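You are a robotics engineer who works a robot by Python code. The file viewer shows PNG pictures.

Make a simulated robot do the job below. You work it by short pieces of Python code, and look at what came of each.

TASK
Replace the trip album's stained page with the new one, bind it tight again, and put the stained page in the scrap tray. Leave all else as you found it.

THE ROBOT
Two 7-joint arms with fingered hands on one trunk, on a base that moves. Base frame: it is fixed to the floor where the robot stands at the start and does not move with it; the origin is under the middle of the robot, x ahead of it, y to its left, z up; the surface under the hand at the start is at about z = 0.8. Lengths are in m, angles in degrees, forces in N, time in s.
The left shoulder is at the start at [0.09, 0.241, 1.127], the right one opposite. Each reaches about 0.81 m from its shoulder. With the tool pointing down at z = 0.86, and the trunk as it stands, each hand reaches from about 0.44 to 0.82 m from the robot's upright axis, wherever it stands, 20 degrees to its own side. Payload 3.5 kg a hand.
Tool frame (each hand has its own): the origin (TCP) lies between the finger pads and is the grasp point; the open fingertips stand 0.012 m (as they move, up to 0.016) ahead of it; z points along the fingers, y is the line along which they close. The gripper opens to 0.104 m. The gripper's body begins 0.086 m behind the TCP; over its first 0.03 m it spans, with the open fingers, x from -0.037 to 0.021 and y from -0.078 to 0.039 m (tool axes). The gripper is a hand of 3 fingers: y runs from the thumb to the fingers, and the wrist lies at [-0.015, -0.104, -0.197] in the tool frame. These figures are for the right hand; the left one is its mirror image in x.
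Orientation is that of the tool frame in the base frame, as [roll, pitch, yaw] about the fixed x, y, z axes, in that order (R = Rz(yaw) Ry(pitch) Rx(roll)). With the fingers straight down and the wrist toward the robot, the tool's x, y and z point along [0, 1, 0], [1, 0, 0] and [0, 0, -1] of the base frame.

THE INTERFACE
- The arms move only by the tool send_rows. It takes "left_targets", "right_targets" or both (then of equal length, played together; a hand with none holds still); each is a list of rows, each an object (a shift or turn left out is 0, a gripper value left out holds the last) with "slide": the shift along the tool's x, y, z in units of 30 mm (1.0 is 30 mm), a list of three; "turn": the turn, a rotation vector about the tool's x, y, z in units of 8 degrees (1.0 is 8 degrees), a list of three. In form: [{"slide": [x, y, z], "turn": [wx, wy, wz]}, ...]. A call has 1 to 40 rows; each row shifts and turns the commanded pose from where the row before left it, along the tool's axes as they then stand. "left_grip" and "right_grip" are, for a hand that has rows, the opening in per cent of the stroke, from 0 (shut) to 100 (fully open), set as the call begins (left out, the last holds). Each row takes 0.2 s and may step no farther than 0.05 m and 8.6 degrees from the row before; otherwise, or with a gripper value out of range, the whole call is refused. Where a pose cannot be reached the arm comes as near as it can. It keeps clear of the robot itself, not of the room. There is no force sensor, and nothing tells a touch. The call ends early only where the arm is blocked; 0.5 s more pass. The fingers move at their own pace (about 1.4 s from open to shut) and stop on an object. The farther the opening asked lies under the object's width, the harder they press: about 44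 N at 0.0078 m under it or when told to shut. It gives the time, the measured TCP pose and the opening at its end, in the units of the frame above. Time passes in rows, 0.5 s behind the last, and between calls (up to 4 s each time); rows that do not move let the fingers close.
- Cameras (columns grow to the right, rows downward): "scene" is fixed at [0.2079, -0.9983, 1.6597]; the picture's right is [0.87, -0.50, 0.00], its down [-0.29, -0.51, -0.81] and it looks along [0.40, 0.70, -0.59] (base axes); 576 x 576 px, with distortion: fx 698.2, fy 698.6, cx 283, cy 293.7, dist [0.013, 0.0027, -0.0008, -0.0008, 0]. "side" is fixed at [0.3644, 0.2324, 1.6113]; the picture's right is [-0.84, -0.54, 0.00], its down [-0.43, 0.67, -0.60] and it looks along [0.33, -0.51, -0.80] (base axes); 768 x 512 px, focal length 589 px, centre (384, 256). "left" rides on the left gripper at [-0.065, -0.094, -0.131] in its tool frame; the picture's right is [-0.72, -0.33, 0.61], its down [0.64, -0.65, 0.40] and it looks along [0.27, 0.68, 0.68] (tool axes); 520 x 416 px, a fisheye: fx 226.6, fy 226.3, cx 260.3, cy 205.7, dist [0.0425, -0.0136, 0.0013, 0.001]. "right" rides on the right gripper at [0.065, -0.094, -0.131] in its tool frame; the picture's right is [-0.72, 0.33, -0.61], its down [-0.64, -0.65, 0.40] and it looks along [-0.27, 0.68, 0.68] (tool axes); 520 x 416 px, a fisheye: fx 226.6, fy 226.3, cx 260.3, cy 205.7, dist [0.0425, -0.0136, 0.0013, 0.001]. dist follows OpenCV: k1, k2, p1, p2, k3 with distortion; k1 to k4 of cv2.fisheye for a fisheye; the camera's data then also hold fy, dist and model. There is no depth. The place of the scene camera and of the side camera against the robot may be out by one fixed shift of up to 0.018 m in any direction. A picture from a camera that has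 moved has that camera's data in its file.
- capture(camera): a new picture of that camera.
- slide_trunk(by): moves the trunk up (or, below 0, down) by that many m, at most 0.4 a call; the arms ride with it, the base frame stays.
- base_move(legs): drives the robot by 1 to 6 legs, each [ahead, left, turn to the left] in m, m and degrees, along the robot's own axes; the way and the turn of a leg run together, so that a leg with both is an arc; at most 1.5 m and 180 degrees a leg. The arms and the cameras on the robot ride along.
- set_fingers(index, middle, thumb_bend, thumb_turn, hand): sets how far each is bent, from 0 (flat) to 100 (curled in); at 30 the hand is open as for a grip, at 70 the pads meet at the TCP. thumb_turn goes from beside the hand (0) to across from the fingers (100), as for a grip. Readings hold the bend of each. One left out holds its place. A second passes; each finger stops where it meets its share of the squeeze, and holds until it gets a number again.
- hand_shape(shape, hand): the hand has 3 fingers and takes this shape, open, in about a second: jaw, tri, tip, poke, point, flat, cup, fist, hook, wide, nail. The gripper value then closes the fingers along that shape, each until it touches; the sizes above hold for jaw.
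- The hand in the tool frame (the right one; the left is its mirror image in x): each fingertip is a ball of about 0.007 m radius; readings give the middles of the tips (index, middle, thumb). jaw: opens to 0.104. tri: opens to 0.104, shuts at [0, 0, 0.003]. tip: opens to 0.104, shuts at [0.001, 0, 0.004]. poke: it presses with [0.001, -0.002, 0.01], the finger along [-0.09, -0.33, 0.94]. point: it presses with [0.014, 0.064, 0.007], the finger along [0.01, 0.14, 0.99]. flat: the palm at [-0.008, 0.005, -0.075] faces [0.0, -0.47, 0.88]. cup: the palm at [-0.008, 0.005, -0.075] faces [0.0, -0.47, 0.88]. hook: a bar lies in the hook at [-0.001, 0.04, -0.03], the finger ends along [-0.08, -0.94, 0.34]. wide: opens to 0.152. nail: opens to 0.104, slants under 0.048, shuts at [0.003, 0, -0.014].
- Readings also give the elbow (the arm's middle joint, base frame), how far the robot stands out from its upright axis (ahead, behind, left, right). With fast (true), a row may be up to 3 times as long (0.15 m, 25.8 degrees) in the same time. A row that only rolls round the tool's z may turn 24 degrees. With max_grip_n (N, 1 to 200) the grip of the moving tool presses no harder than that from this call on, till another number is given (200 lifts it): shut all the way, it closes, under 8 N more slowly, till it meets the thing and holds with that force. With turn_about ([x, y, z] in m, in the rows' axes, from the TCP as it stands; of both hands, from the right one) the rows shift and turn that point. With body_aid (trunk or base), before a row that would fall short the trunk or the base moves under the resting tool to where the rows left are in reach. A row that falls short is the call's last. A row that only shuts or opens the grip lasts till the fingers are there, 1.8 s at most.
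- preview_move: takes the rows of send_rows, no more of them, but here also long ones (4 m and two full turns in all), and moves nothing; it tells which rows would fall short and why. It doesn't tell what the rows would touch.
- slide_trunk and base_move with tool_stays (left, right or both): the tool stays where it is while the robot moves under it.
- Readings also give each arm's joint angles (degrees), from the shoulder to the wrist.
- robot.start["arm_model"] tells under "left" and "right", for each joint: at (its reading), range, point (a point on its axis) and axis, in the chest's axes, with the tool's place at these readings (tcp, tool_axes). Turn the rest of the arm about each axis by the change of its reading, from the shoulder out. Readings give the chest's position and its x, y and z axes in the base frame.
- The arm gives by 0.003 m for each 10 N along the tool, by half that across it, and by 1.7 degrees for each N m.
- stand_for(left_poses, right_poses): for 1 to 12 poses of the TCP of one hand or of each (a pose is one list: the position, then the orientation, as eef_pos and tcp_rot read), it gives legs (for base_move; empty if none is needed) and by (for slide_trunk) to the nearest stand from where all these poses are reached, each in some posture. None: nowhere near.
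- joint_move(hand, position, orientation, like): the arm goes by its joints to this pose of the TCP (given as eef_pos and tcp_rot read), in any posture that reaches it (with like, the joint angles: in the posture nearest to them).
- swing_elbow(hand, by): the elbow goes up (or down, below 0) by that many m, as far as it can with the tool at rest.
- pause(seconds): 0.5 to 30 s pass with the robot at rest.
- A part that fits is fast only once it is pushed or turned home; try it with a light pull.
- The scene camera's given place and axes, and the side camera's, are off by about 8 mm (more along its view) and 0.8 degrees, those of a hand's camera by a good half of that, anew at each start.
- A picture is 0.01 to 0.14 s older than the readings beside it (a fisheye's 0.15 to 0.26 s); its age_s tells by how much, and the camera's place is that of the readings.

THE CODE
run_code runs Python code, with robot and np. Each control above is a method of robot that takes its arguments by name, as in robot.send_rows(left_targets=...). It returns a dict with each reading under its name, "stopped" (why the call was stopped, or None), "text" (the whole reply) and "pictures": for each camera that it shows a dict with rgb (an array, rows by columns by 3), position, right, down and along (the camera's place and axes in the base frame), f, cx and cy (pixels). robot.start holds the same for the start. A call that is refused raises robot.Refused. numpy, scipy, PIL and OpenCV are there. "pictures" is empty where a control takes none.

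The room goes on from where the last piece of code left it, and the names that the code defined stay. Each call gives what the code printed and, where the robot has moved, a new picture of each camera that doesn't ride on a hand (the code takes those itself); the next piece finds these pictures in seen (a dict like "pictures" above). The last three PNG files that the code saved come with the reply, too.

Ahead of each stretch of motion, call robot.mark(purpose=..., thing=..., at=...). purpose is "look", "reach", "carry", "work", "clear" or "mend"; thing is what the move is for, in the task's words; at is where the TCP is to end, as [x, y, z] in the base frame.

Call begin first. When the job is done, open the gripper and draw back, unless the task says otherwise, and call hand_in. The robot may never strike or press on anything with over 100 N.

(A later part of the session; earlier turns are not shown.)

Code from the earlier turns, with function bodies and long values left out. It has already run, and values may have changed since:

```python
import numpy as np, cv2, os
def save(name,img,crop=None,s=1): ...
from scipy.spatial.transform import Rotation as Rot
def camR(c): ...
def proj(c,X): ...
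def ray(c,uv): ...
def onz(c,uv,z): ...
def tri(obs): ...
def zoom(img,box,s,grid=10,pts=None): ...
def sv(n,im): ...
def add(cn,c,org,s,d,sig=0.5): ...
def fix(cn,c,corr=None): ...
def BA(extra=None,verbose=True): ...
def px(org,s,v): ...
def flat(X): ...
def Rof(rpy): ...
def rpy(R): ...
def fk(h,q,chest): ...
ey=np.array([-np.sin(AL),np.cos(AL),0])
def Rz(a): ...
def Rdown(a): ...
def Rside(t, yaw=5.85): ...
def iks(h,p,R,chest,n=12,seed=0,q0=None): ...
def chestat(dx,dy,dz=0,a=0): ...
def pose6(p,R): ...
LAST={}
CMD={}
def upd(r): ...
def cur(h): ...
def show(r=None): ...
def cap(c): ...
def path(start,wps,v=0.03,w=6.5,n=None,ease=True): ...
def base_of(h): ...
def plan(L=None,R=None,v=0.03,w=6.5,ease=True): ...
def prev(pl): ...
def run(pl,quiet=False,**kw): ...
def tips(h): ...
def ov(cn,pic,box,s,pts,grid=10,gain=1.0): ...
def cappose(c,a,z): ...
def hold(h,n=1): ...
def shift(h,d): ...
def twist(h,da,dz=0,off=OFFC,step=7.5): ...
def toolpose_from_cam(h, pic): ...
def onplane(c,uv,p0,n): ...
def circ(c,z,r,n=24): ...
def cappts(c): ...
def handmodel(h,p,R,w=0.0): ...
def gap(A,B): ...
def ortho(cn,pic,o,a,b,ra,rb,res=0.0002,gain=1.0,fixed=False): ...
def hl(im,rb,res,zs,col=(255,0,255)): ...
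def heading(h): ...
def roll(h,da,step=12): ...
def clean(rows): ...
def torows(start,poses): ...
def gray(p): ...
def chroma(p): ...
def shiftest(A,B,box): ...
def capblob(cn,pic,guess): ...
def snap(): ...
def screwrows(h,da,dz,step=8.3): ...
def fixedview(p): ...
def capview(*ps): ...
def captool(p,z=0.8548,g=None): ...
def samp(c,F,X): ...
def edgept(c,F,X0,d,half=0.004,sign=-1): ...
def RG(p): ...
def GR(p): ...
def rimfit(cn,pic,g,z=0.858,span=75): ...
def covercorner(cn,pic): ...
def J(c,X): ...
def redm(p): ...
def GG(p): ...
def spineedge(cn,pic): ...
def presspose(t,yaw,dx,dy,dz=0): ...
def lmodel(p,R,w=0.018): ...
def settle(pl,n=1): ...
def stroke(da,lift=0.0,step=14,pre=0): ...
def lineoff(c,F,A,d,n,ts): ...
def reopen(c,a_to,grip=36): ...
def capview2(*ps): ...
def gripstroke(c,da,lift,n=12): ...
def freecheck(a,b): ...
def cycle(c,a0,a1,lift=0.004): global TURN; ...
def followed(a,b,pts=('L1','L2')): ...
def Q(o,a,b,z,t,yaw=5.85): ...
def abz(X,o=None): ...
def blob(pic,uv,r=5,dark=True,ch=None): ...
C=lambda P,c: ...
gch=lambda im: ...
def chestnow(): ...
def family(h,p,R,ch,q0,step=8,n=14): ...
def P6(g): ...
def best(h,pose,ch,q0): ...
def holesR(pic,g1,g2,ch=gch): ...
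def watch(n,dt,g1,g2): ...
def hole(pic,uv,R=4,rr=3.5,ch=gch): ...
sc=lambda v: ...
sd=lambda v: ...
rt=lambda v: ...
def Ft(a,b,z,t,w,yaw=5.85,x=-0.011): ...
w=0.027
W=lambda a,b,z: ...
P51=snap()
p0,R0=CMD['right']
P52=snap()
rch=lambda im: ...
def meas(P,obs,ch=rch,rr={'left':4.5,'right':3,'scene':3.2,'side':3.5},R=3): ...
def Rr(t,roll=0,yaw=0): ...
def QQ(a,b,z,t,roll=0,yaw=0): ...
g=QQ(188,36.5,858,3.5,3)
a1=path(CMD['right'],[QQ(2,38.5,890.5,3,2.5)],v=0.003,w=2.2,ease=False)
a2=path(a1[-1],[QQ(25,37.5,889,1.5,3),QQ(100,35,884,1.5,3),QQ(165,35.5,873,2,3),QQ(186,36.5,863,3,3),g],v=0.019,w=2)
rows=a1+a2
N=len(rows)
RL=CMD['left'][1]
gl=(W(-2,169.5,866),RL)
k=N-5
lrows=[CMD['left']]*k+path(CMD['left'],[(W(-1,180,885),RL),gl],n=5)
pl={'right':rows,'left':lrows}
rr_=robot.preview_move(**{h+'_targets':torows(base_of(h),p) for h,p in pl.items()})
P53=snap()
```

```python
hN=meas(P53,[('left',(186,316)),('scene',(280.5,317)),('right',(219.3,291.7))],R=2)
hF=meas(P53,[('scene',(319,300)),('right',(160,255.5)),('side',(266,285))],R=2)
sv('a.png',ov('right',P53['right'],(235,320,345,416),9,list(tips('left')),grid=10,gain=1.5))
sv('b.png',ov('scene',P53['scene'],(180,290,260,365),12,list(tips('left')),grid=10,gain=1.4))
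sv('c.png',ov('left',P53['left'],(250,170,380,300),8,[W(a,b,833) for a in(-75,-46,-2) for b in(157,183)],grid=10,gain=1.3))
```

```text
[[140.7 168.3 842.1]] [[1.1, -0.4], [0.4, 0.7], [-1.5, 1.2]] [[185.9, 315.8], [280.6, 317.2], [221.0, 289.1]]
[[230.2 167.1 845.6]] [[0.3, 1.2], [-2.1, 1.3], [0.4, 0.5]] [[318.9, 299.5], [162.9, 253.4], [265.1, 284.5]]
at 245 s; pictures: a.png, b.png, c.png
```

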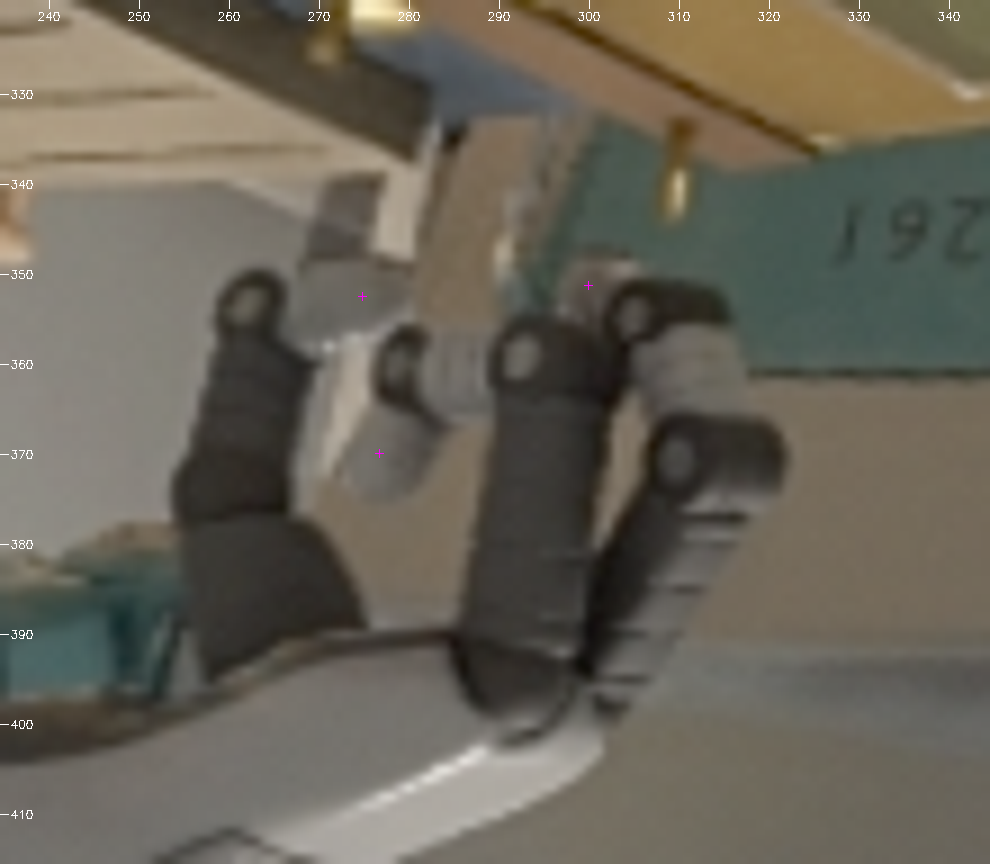

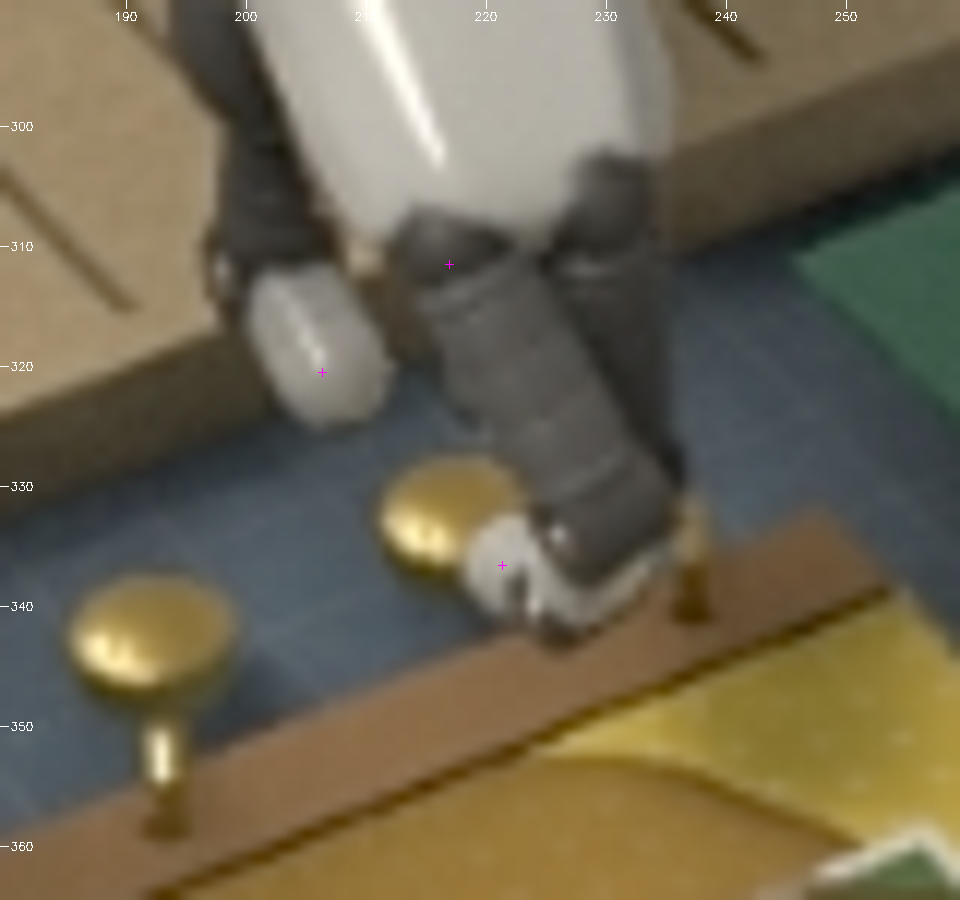

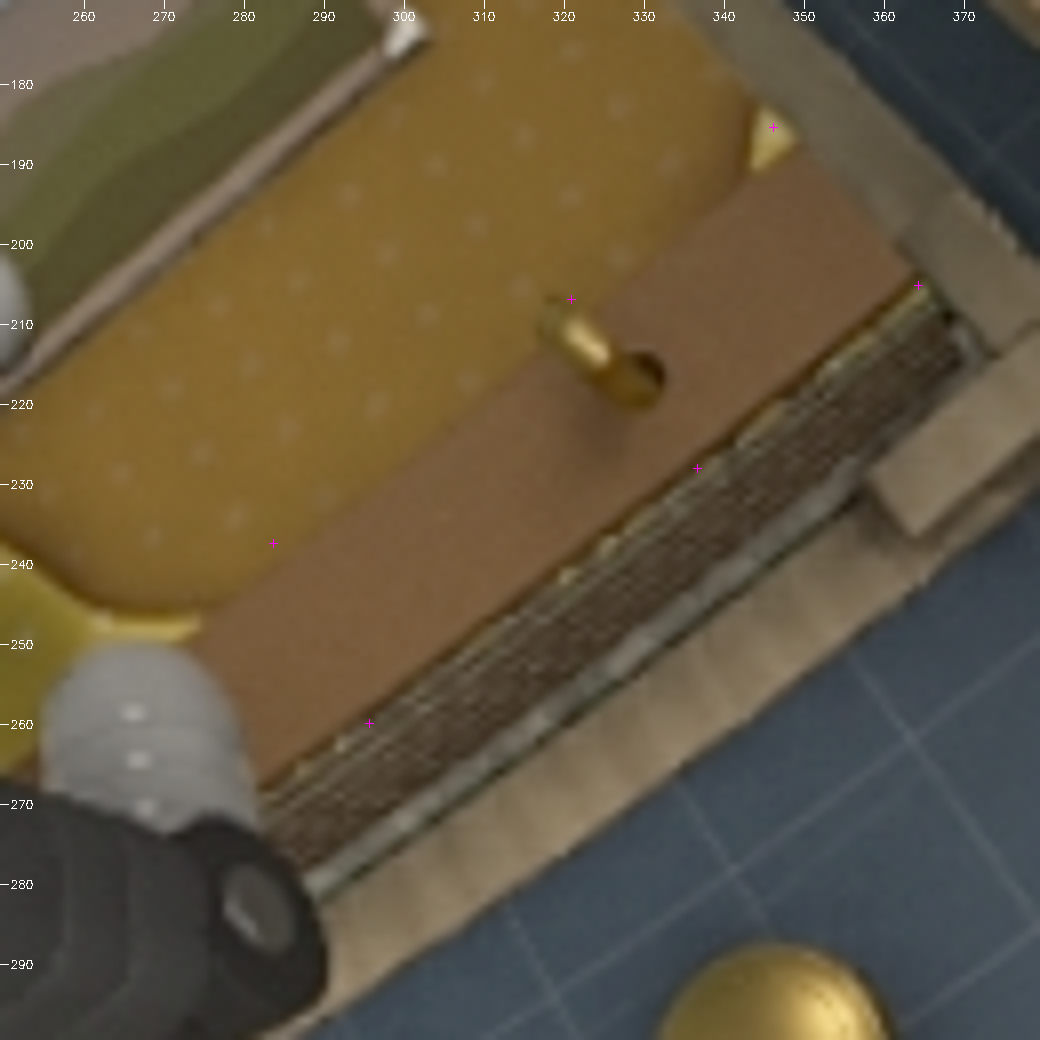

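```python
g=QQ(188,36.5,853.5,4.5,4.5)
robot.mark(purpose='carry',thing='album pages above the stained page',at=g[0].tolist())
r=run(plan(R=[g],L=[(W(-2,171,850),RL)],v=0.008,w=1),left_grip=30)
print(abz(tips('left')),LAST['left_fingertips'])
def Fr(a,b,z,t,w,roll=0,yaw=0,x=-0.011):
    R=Rr(t,roll,yaw); return (W(a,b,z)-R@np.array([x,0.007+w/2,0.0045]),R)
robot.mark(purpose='clear',thing='album pages above the stained page',at=Fr(176,-8,821,33,w)[0].tolist())
pl=plan(R=[Fr(177,39,830,14,w,2),Fr(177,38,823,26,w,0),Fr(177,34,819.8,31,w),Fr(177,18,819.8,33,w),Fr(175,-8,821,33,w)],v=0.008,w=4)
r=run(pl,right_grip=26)
pre=Fr(28.5,-13,822,35,w)
robot.mark(purpose='reach',thing='spacer on the stained page',at=W(-2,171,824.5).tolist())
pl=plan(R=[Fr(140,-22,828,34,w),Fr(70,-22,829,35,w),pre],L=[(W(-2,171,824.5),RL)],v=0.025,w=5)
r=run(settle(pl,1))
P54=snap()
print(abz(tips('right')),abz(tips('left')),P54['tips']['left'])
sv('a.png',ov('left',P54['left'],(200,160,340,300),7,[],grid=10,gain=1.3))
sv('b.png',zoom(P54['scene']['rgb'],(160,270,400,450),4))
sv('c.png',ov('right',P54['right'],(60,140,360,416),3,[],grid=10,gain=1.4))
```

```text
left pos [ 0.5599 -0.1206  0.8498] err mm [ 0.9  0.6 -0.2] deg [-0.   0.1 -0.1] w 0.0306 bend [70.0, 93.0, 50.0, 100.0] q [136  15 -91 116 104 -48  13]
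right pos [ 0.7622 -0.2368  0.8516] err mm [ 0.4 -1.2 -1.9] deg [-0.3 -0.   0.3] w 0.0055 bend [69.0, 68.0, 69.0, 100.0] q [-35 121  49  87 156 -70  98]
[[ -3.9 150.2 862.8]
 [  8.4 175.7 897.9]
 [ -3.6 195.1 864.6]] [[-0.0028, 0.0213, -0.013], [0.0094, -0.0042, -0.0481], [-0.0026, -0.0236, -0.0148]]
right pos [ 0.7649 -0.2746  0.8391] err mm [ 1.3 -1.8 -1.5] deg [-0.1 -0.  -0.1] w 0.0286 bend [60.0, 60.0, 60.0, 100.0] q [-21 126  42  93 133 -72 112]
left pos [ 0.5594 -0.1211  0.8246] err mm [0.4 0.1 0.1] deg [ 0.1  0.1 -0.3] w 0.0309 bend [70.0, 93.0, 50.0, 100.0] q [133  15 -95 117  99 -46  14]
right pos [ 0.6193 -0.2924  0.8396] err mm [ 1.  -0.4 -1.8] deg [-0.3  0.1 -0. ] w 0.0286 bend [60.0, 60.0, 60.0, 100.0] q [  5 100  32 127 119 -83 132]
left cam-cmd mm [0.4 0.9 0.2] [ 0.01  0.19 -0.12] | right cam-cmd mm [ 2.  -2.3 -0.9] [-0.28  0.13 -0.07] | 
[[ 46.9 -15.3 820.8]
 [ 29.7 -13.7 821.2]
 [ 40.4   9.  854.3]] [[ -3.7 148.3 838.5]
 [  7.5 174.8 872.1]
 [ -2.9 194.6 839.5]] [[-0.002   0.0228 -0.0139]
 [ 0.009  -0.0039 -0.0475]
 [-0.0014 -0.0236 -0.0149]]
at 252 s; pictures: scene, side, a.png, b.png, c.png
```

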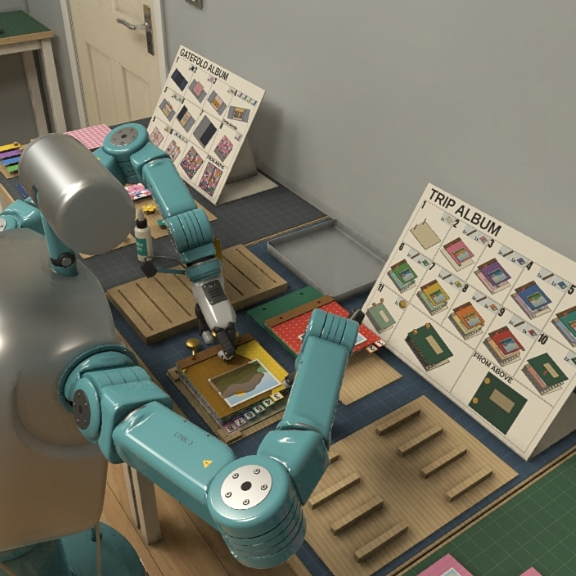

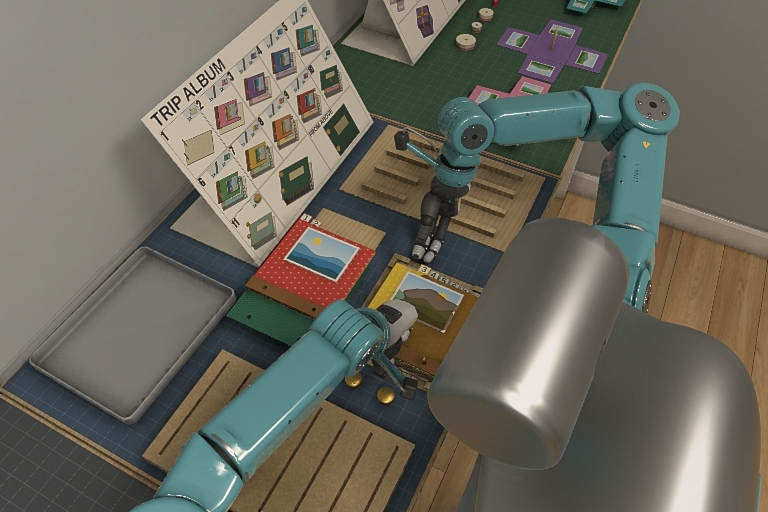

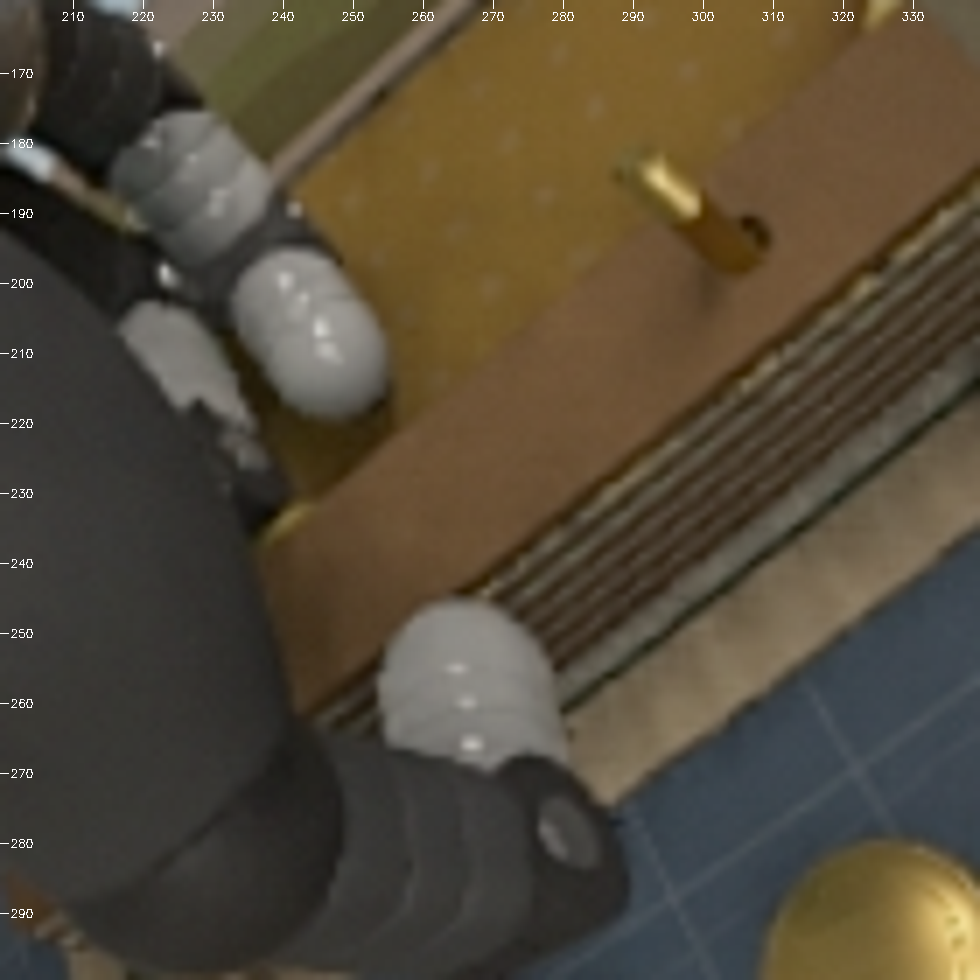

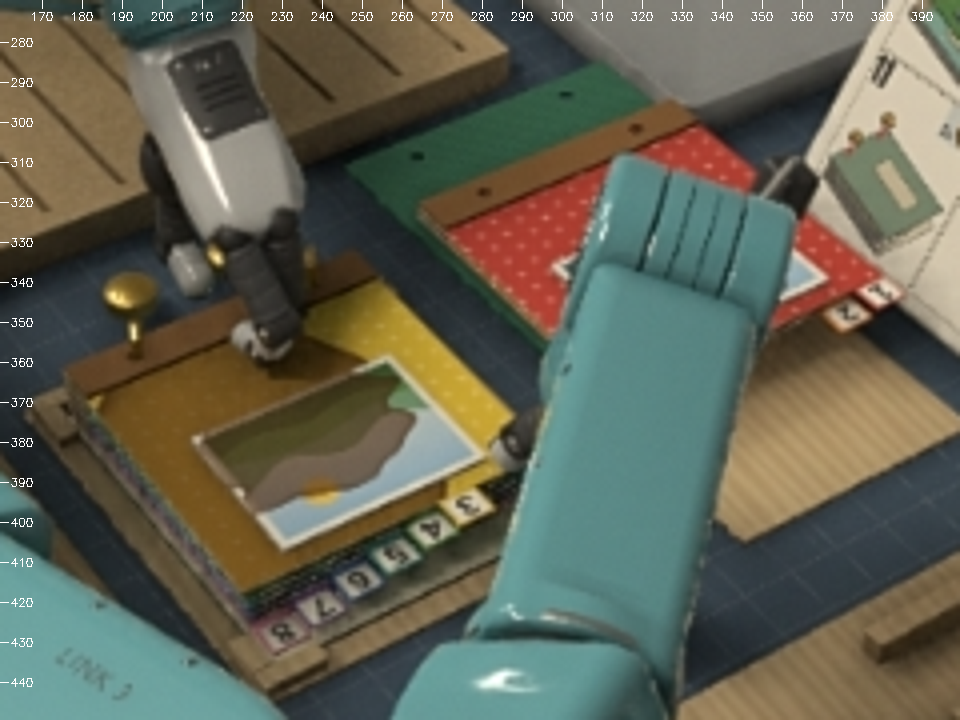

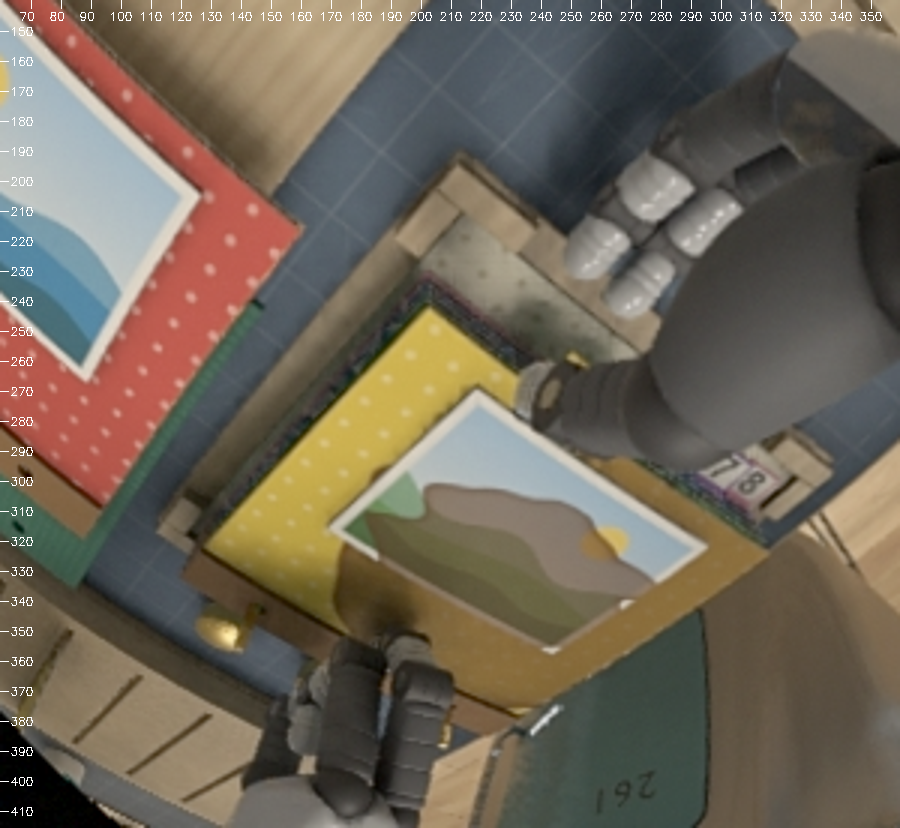

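```python
g=(W(-2,171,822.6),RL)
robot.mark(purpose='reach',thing='spacer on the stained page',at=g[0].tolist())
r=run({'left':[g]})
print(abz(tips('left')))
r=run({'left':[g]*3},left_grip=0,max_grip_n=5)
P55=snap()
print(abz(tips('left')),P55['tips']['left'])
sv('a.png',ov('left',P55['left'],(200,160,340,300),7,[],grid=10,gain=1.3))
sv('b.png',zoom(P55['scene']['rgb'],(165,310,275,400),9))
```

```text
left pos [ 0.56   -0.1209  0.8227] err mm [1.  0.3 0.1] deg [ 0.1  0.1 -0.3] w 0.0309 bend [70.0, 93.0, 50.0, 100.0] q [133  15 -95 117  98 -46  14]
[[ -3.1 148.4 836.6]
 [  8.1 175.  870.2]
 [ -2.3 194.8 837.6]]
left pos [ 0.5598 -0.1214  0.823 ] err mm [ 0.8 -0.2  0.4] deg [-0.1  0.1 -0.3] w 0.0158 bend [73.0, 98.0, 50.0, 100.0] q [133  15 -95 117  98 -46  14]
left cam-cmd mm [ 1.6 -0.   1.1] [-0.07  0.   -0.24] | right cam-cmd mm [ 2.  -2.3 -0.5] [-0.26  0.15 -0.02] | 
[[ -4.  155.5 836.1]
 [  7.6 173.6 877.7]
 [ -4.5 187.4 839. ]] [[-0.0027  0.0153 -0.0131]
 [ 0.0088 -0.0028 -0.0547]
 [-0.0034 -0.0166 -0.016 ]]
at 254 s; pictures: scene, side, a.png, b.png
```

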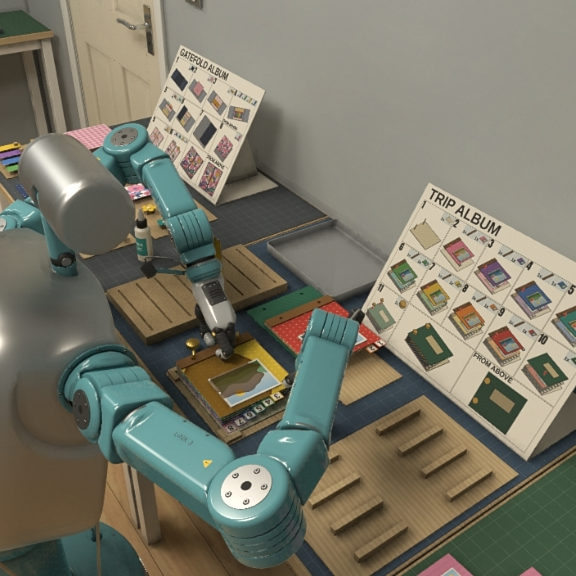

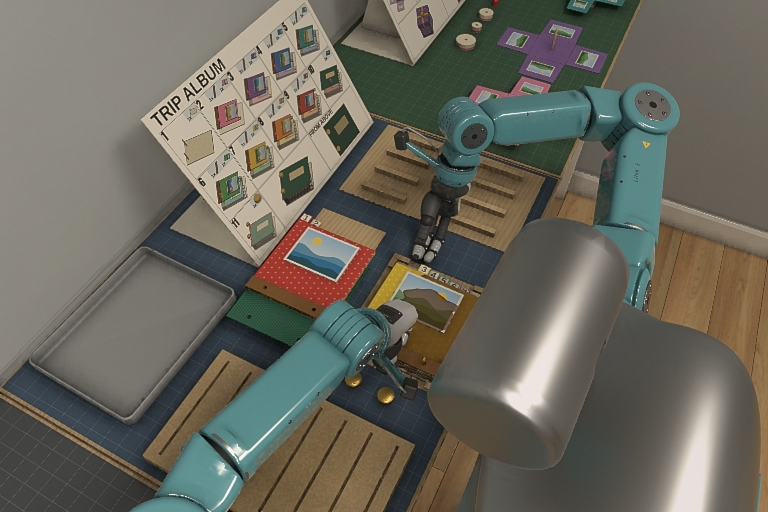

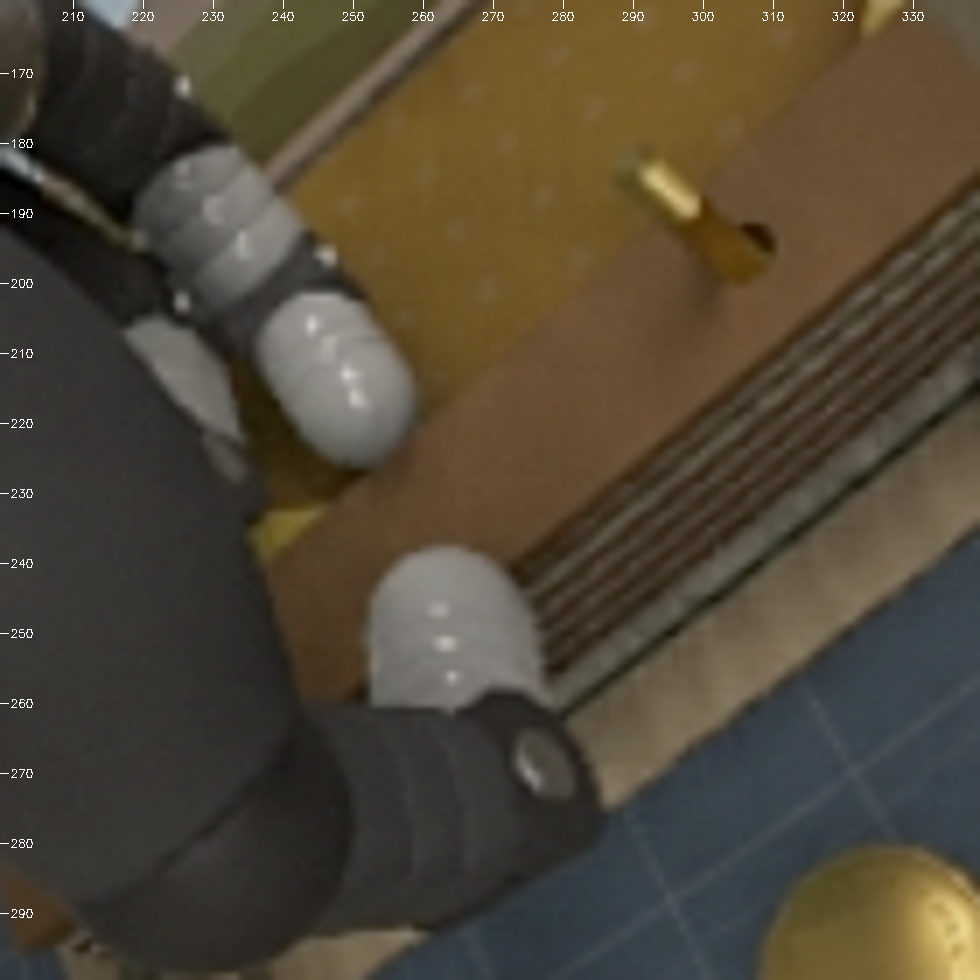

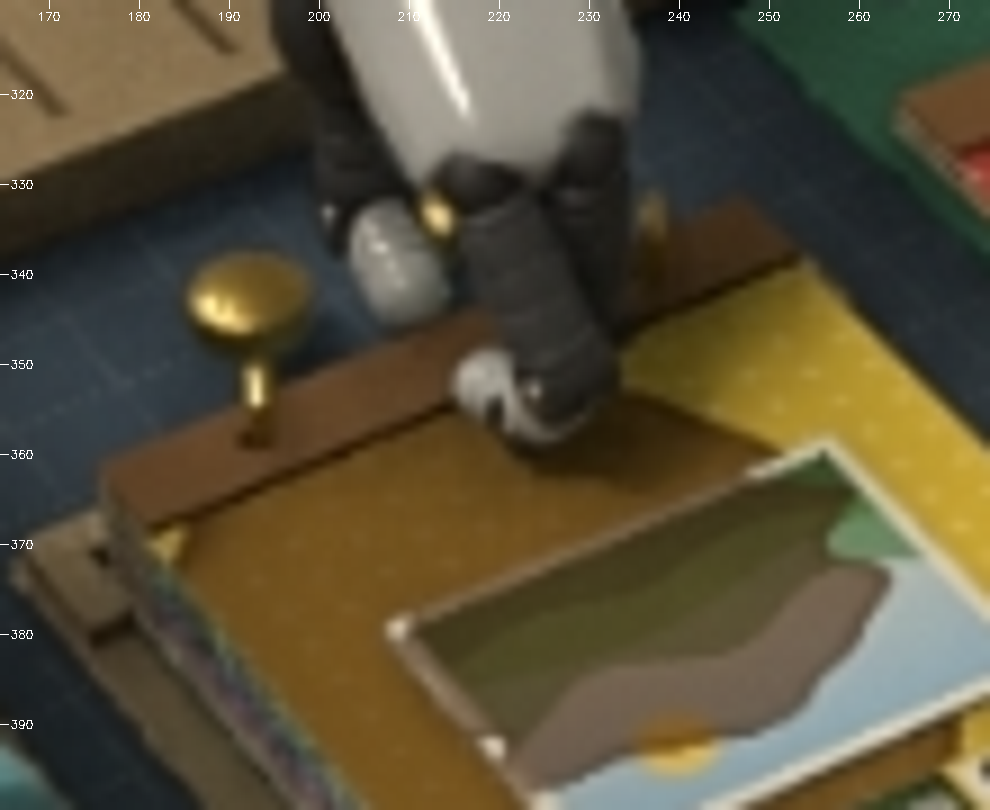

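```python
g=(W(-2,171,831),RL)
robot.mark(purpose='carry',thing='spacer on the stained page',at=g[0].tolist())
r=run(settle(plan(L=[g],v=0.005),1))
P56=snap()
print(abz(tips('left')),P56['tips']['left'])
sv('a.png',ov('left',P56['left'],(200,160,340,300),7,[],grid=10,gain=1.3))
sv('b.png',zoom(P56['scene']['rgb'],(165,310,275,400),9))
```

```text
left pos [ 0.5604 -0.1207  0.83  ] err mm [ 1.4  0.5 -1. ] deg [-0.   0.1 -0.3] w 0.0157 bend [73.0, 99.0, 50.0, 100.0] q [133  15 -94 117 100 -46  14]
left cam-cmd mm [ 1.7 -0.1  1.2] [ 0.06  0.08 -0.25] | right cam-cmd mm [ 2.1 -2.2 -0.4] [-0.26  0.15 -0.01] | 
[[ -3.4 156.1 843.1]
 [  9.1 174.9 886.1]
 [ -3.9 188.  846. ]] [[-0.0027  0.0153 -0.0131]
 [ 0.0096 -0.0036 -0.0561]
 [-0.0034 -0.0166 -0.016 ]]
at 255 s; pictures: scene, side, a.png, b.png
```

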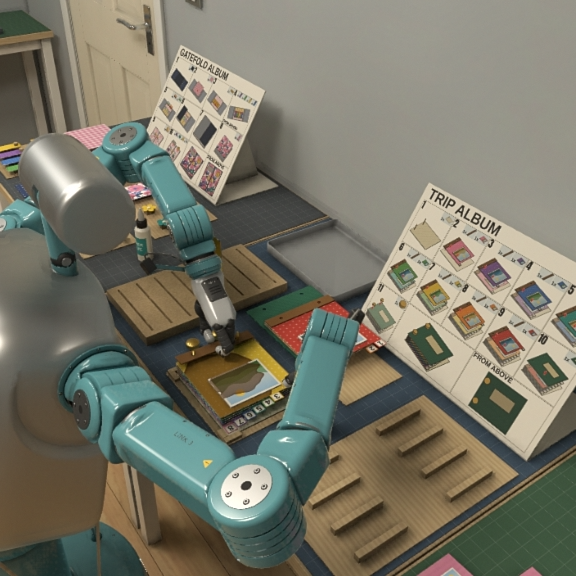

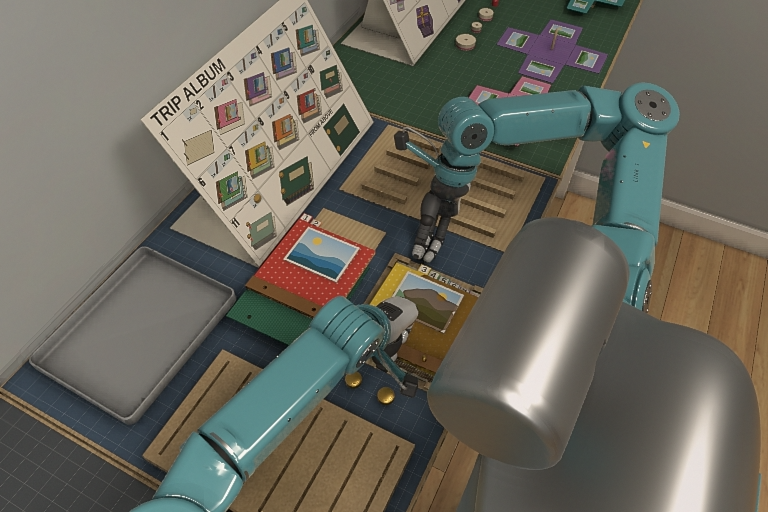

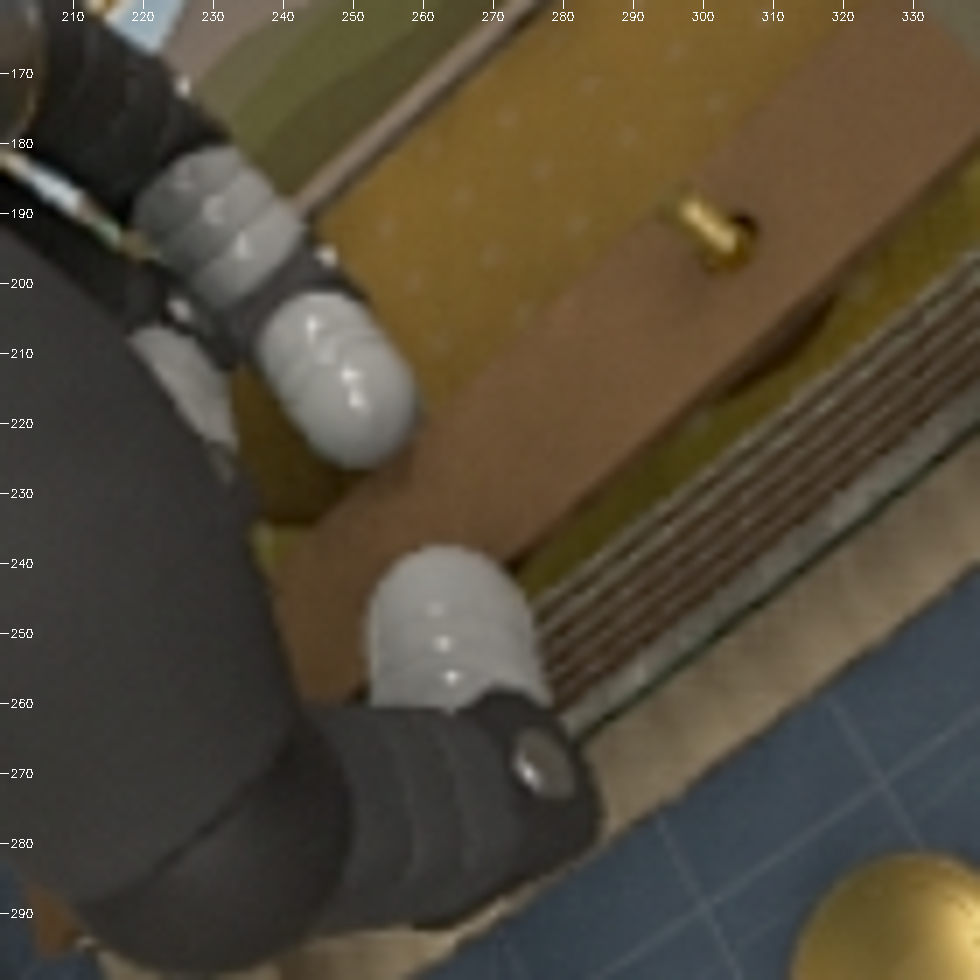

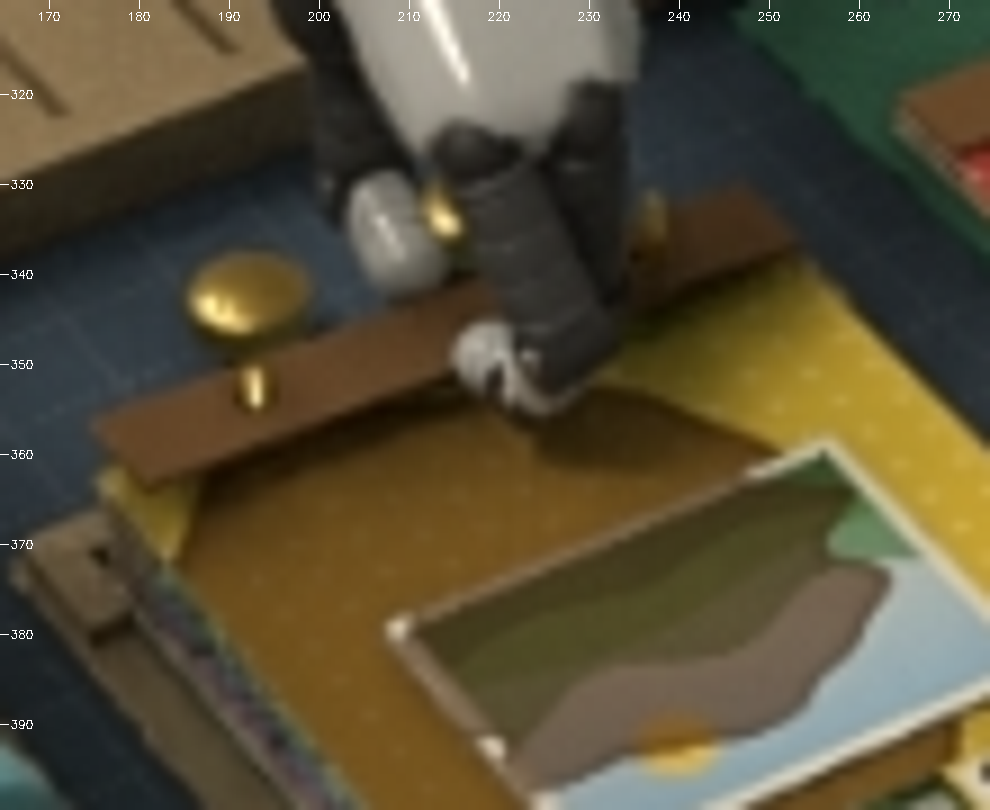

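```python
for k,v,vv in [('d3',(276,396),(422.3,268.3))]:
    pass
sv('c.png',ov('scene',P56['scene'],(250,375,300,415),14,[W(27.3,11.6,830),W(19.3,4.6,829.6),W(35.7,5.2,829.8)],grid=5))
g=(W(-2,171,864),RL)
robot.mark(purpose='carry',thing='spacer on the stained page',at=g[0].tolist())
r=run(settle(plan(L=[g],R=[Fr(28,2,821.2,35,w),Fr(28,11,821.4,35,w)],v=0.007),1))
P57=snap()
print(abz(tips('left')),abz(tips('right')))
sv('a.png',ov('left',P57['left'],(180,130,380,330),5,[],grid=10,gain=1.3))
sv('b.png',zoom(P57['scene']['rgb'],(160,290,320,430),6))
sv('c.png',ov('right',P57['right'],(100,160,340,416),4,[],grid=10,gain=1.4))
```

```text
left pos [ 0.5598 -0.1206  0.8635] err mm [ 0.8  0.6 -0.5] deg [-0.1  0.1 -0.3] w 0.0001 bend [76.0, 93.0, 50.0, 100.0] q [136  15 -90 115 106 -50  12]
right pos [ 0.6156 -0.2698  0.839 ] err mm [ 0.3 -1.6 -1.8] deg [-0.2  0.1 -0. ] w 0.0286 bend [60.0, 60.0, 60.0, 100.0] q [  3 105  32 129 121 -77 135]
left cam-cmd mm [-0.3 -0.3  0.7] [-0.02  0.18 -0.13] | right cam-cmd mm [ 1.5 -2.6 -1.3] [-0.33  0.23  0.03] | 
[[ -5.3 166.3 876.2]
 [  7.8 175.4 910.6]
 [ -4.3 180.6 878.1]] [[ 45.5   7.6 820.2]
 [ 28.3   9.2 820.6]
 [ 39.1  31.9 853.8]]
at 257 s; pictures: scene, side, a.png, b.png, c.png
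```

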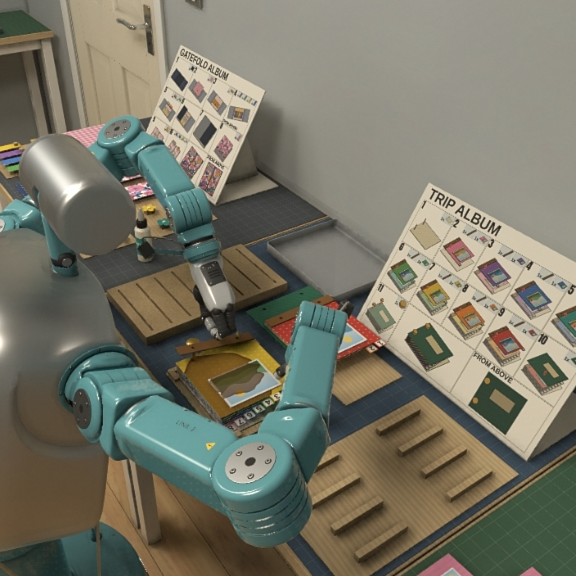

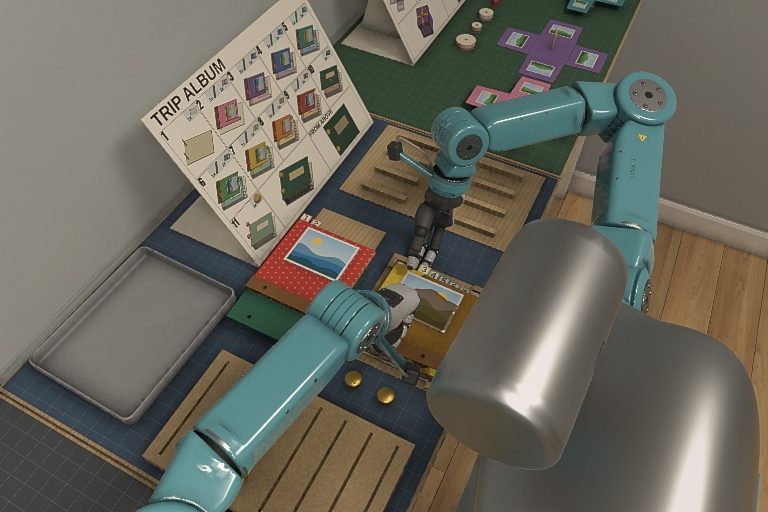

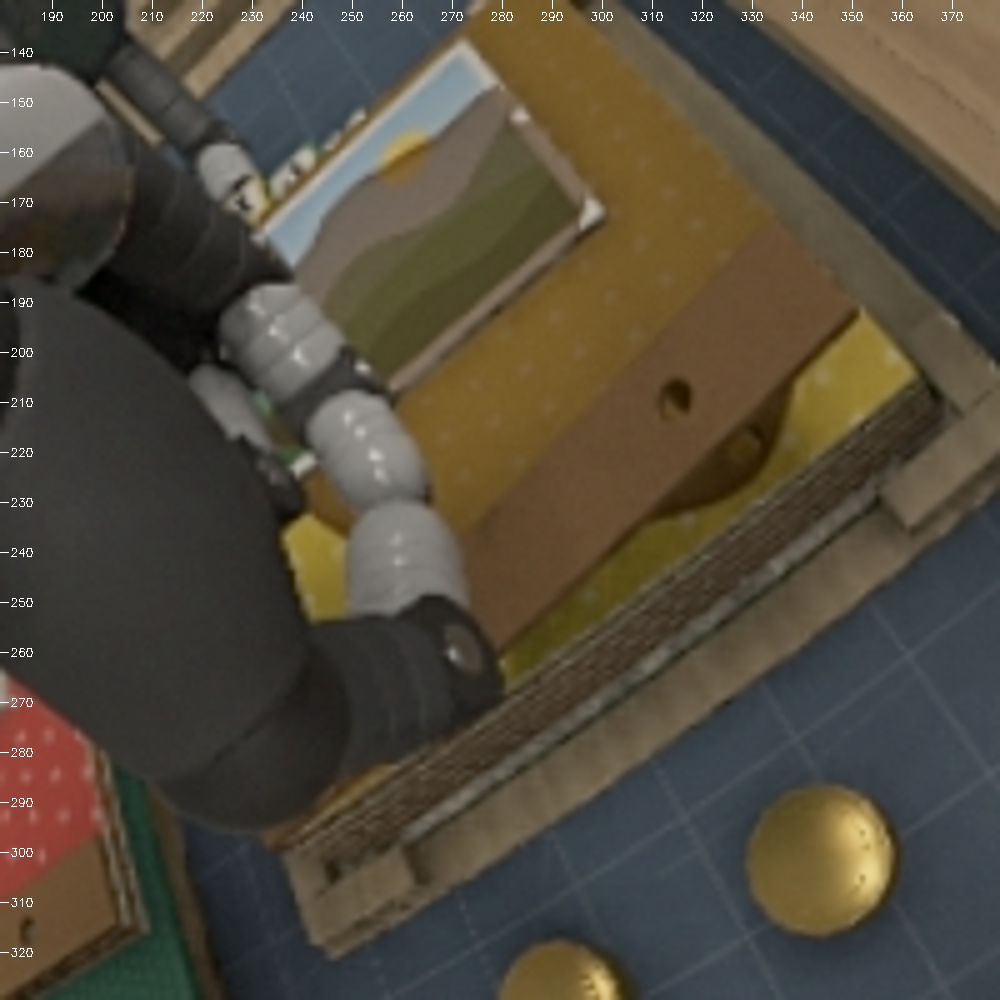

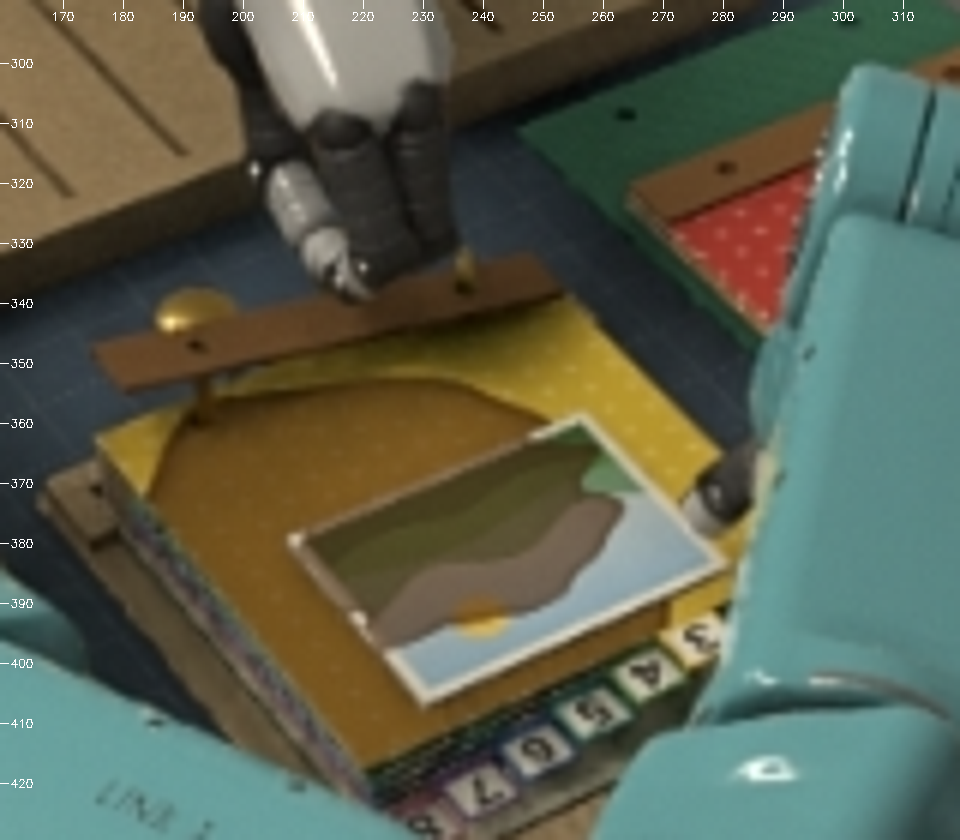

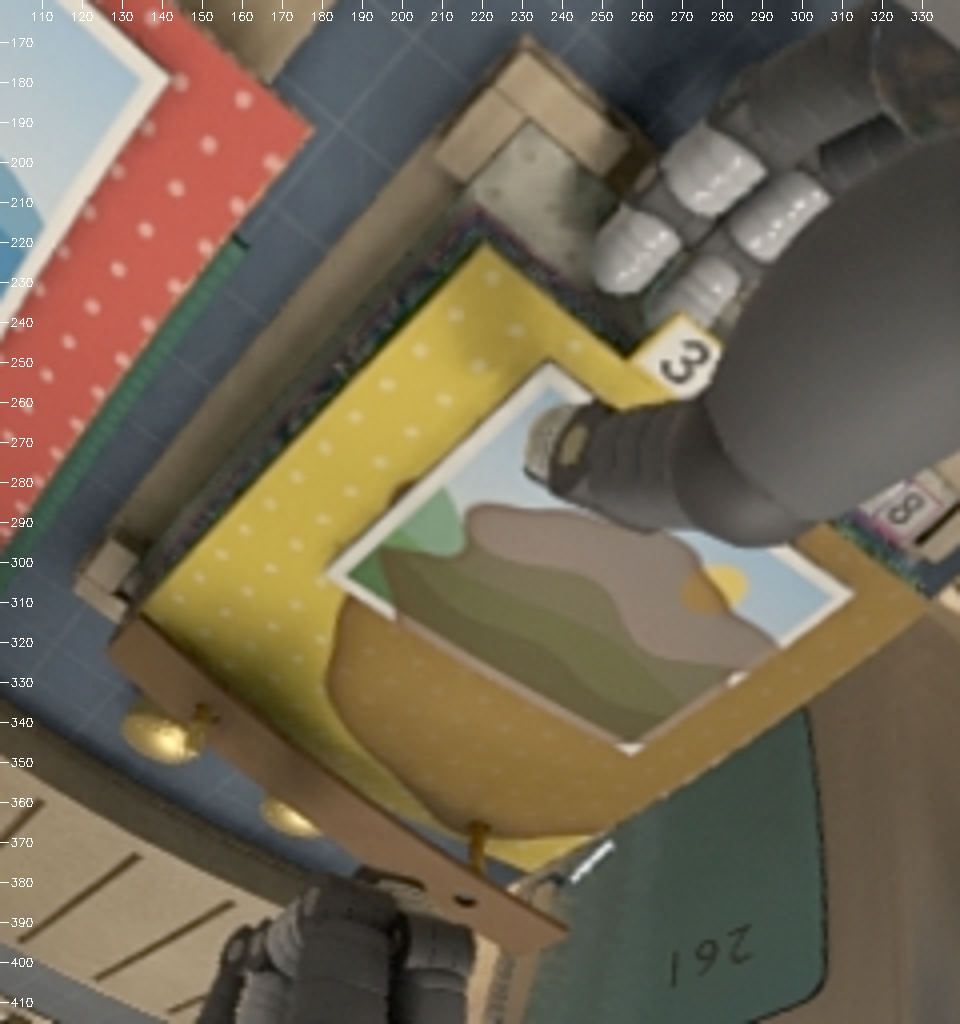

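```python
P58=snap()
sv('a.png',ov('scene',P58['scene'],(165,320,265,370),11,[],grid=5,gain=1.4))
sv('b.png',ov('left',P58['left'],(265,160,375,270),9,[],grid=5,gain=1.4))
sv('c.png',ov('right',P58['right'],(115,305,255,405),8,[],grid=5,gain=1.6))
```

```text
left cam-cmd mm [-0.3 -0.3  0.7] [-0.02  0.18 -0.13] | right cam-cmd mm [ 1.5 -2.6 -1.3] [-0.33  0.23  0.03] |
at 257 s; pictures: a.png, b.png, c.png
```

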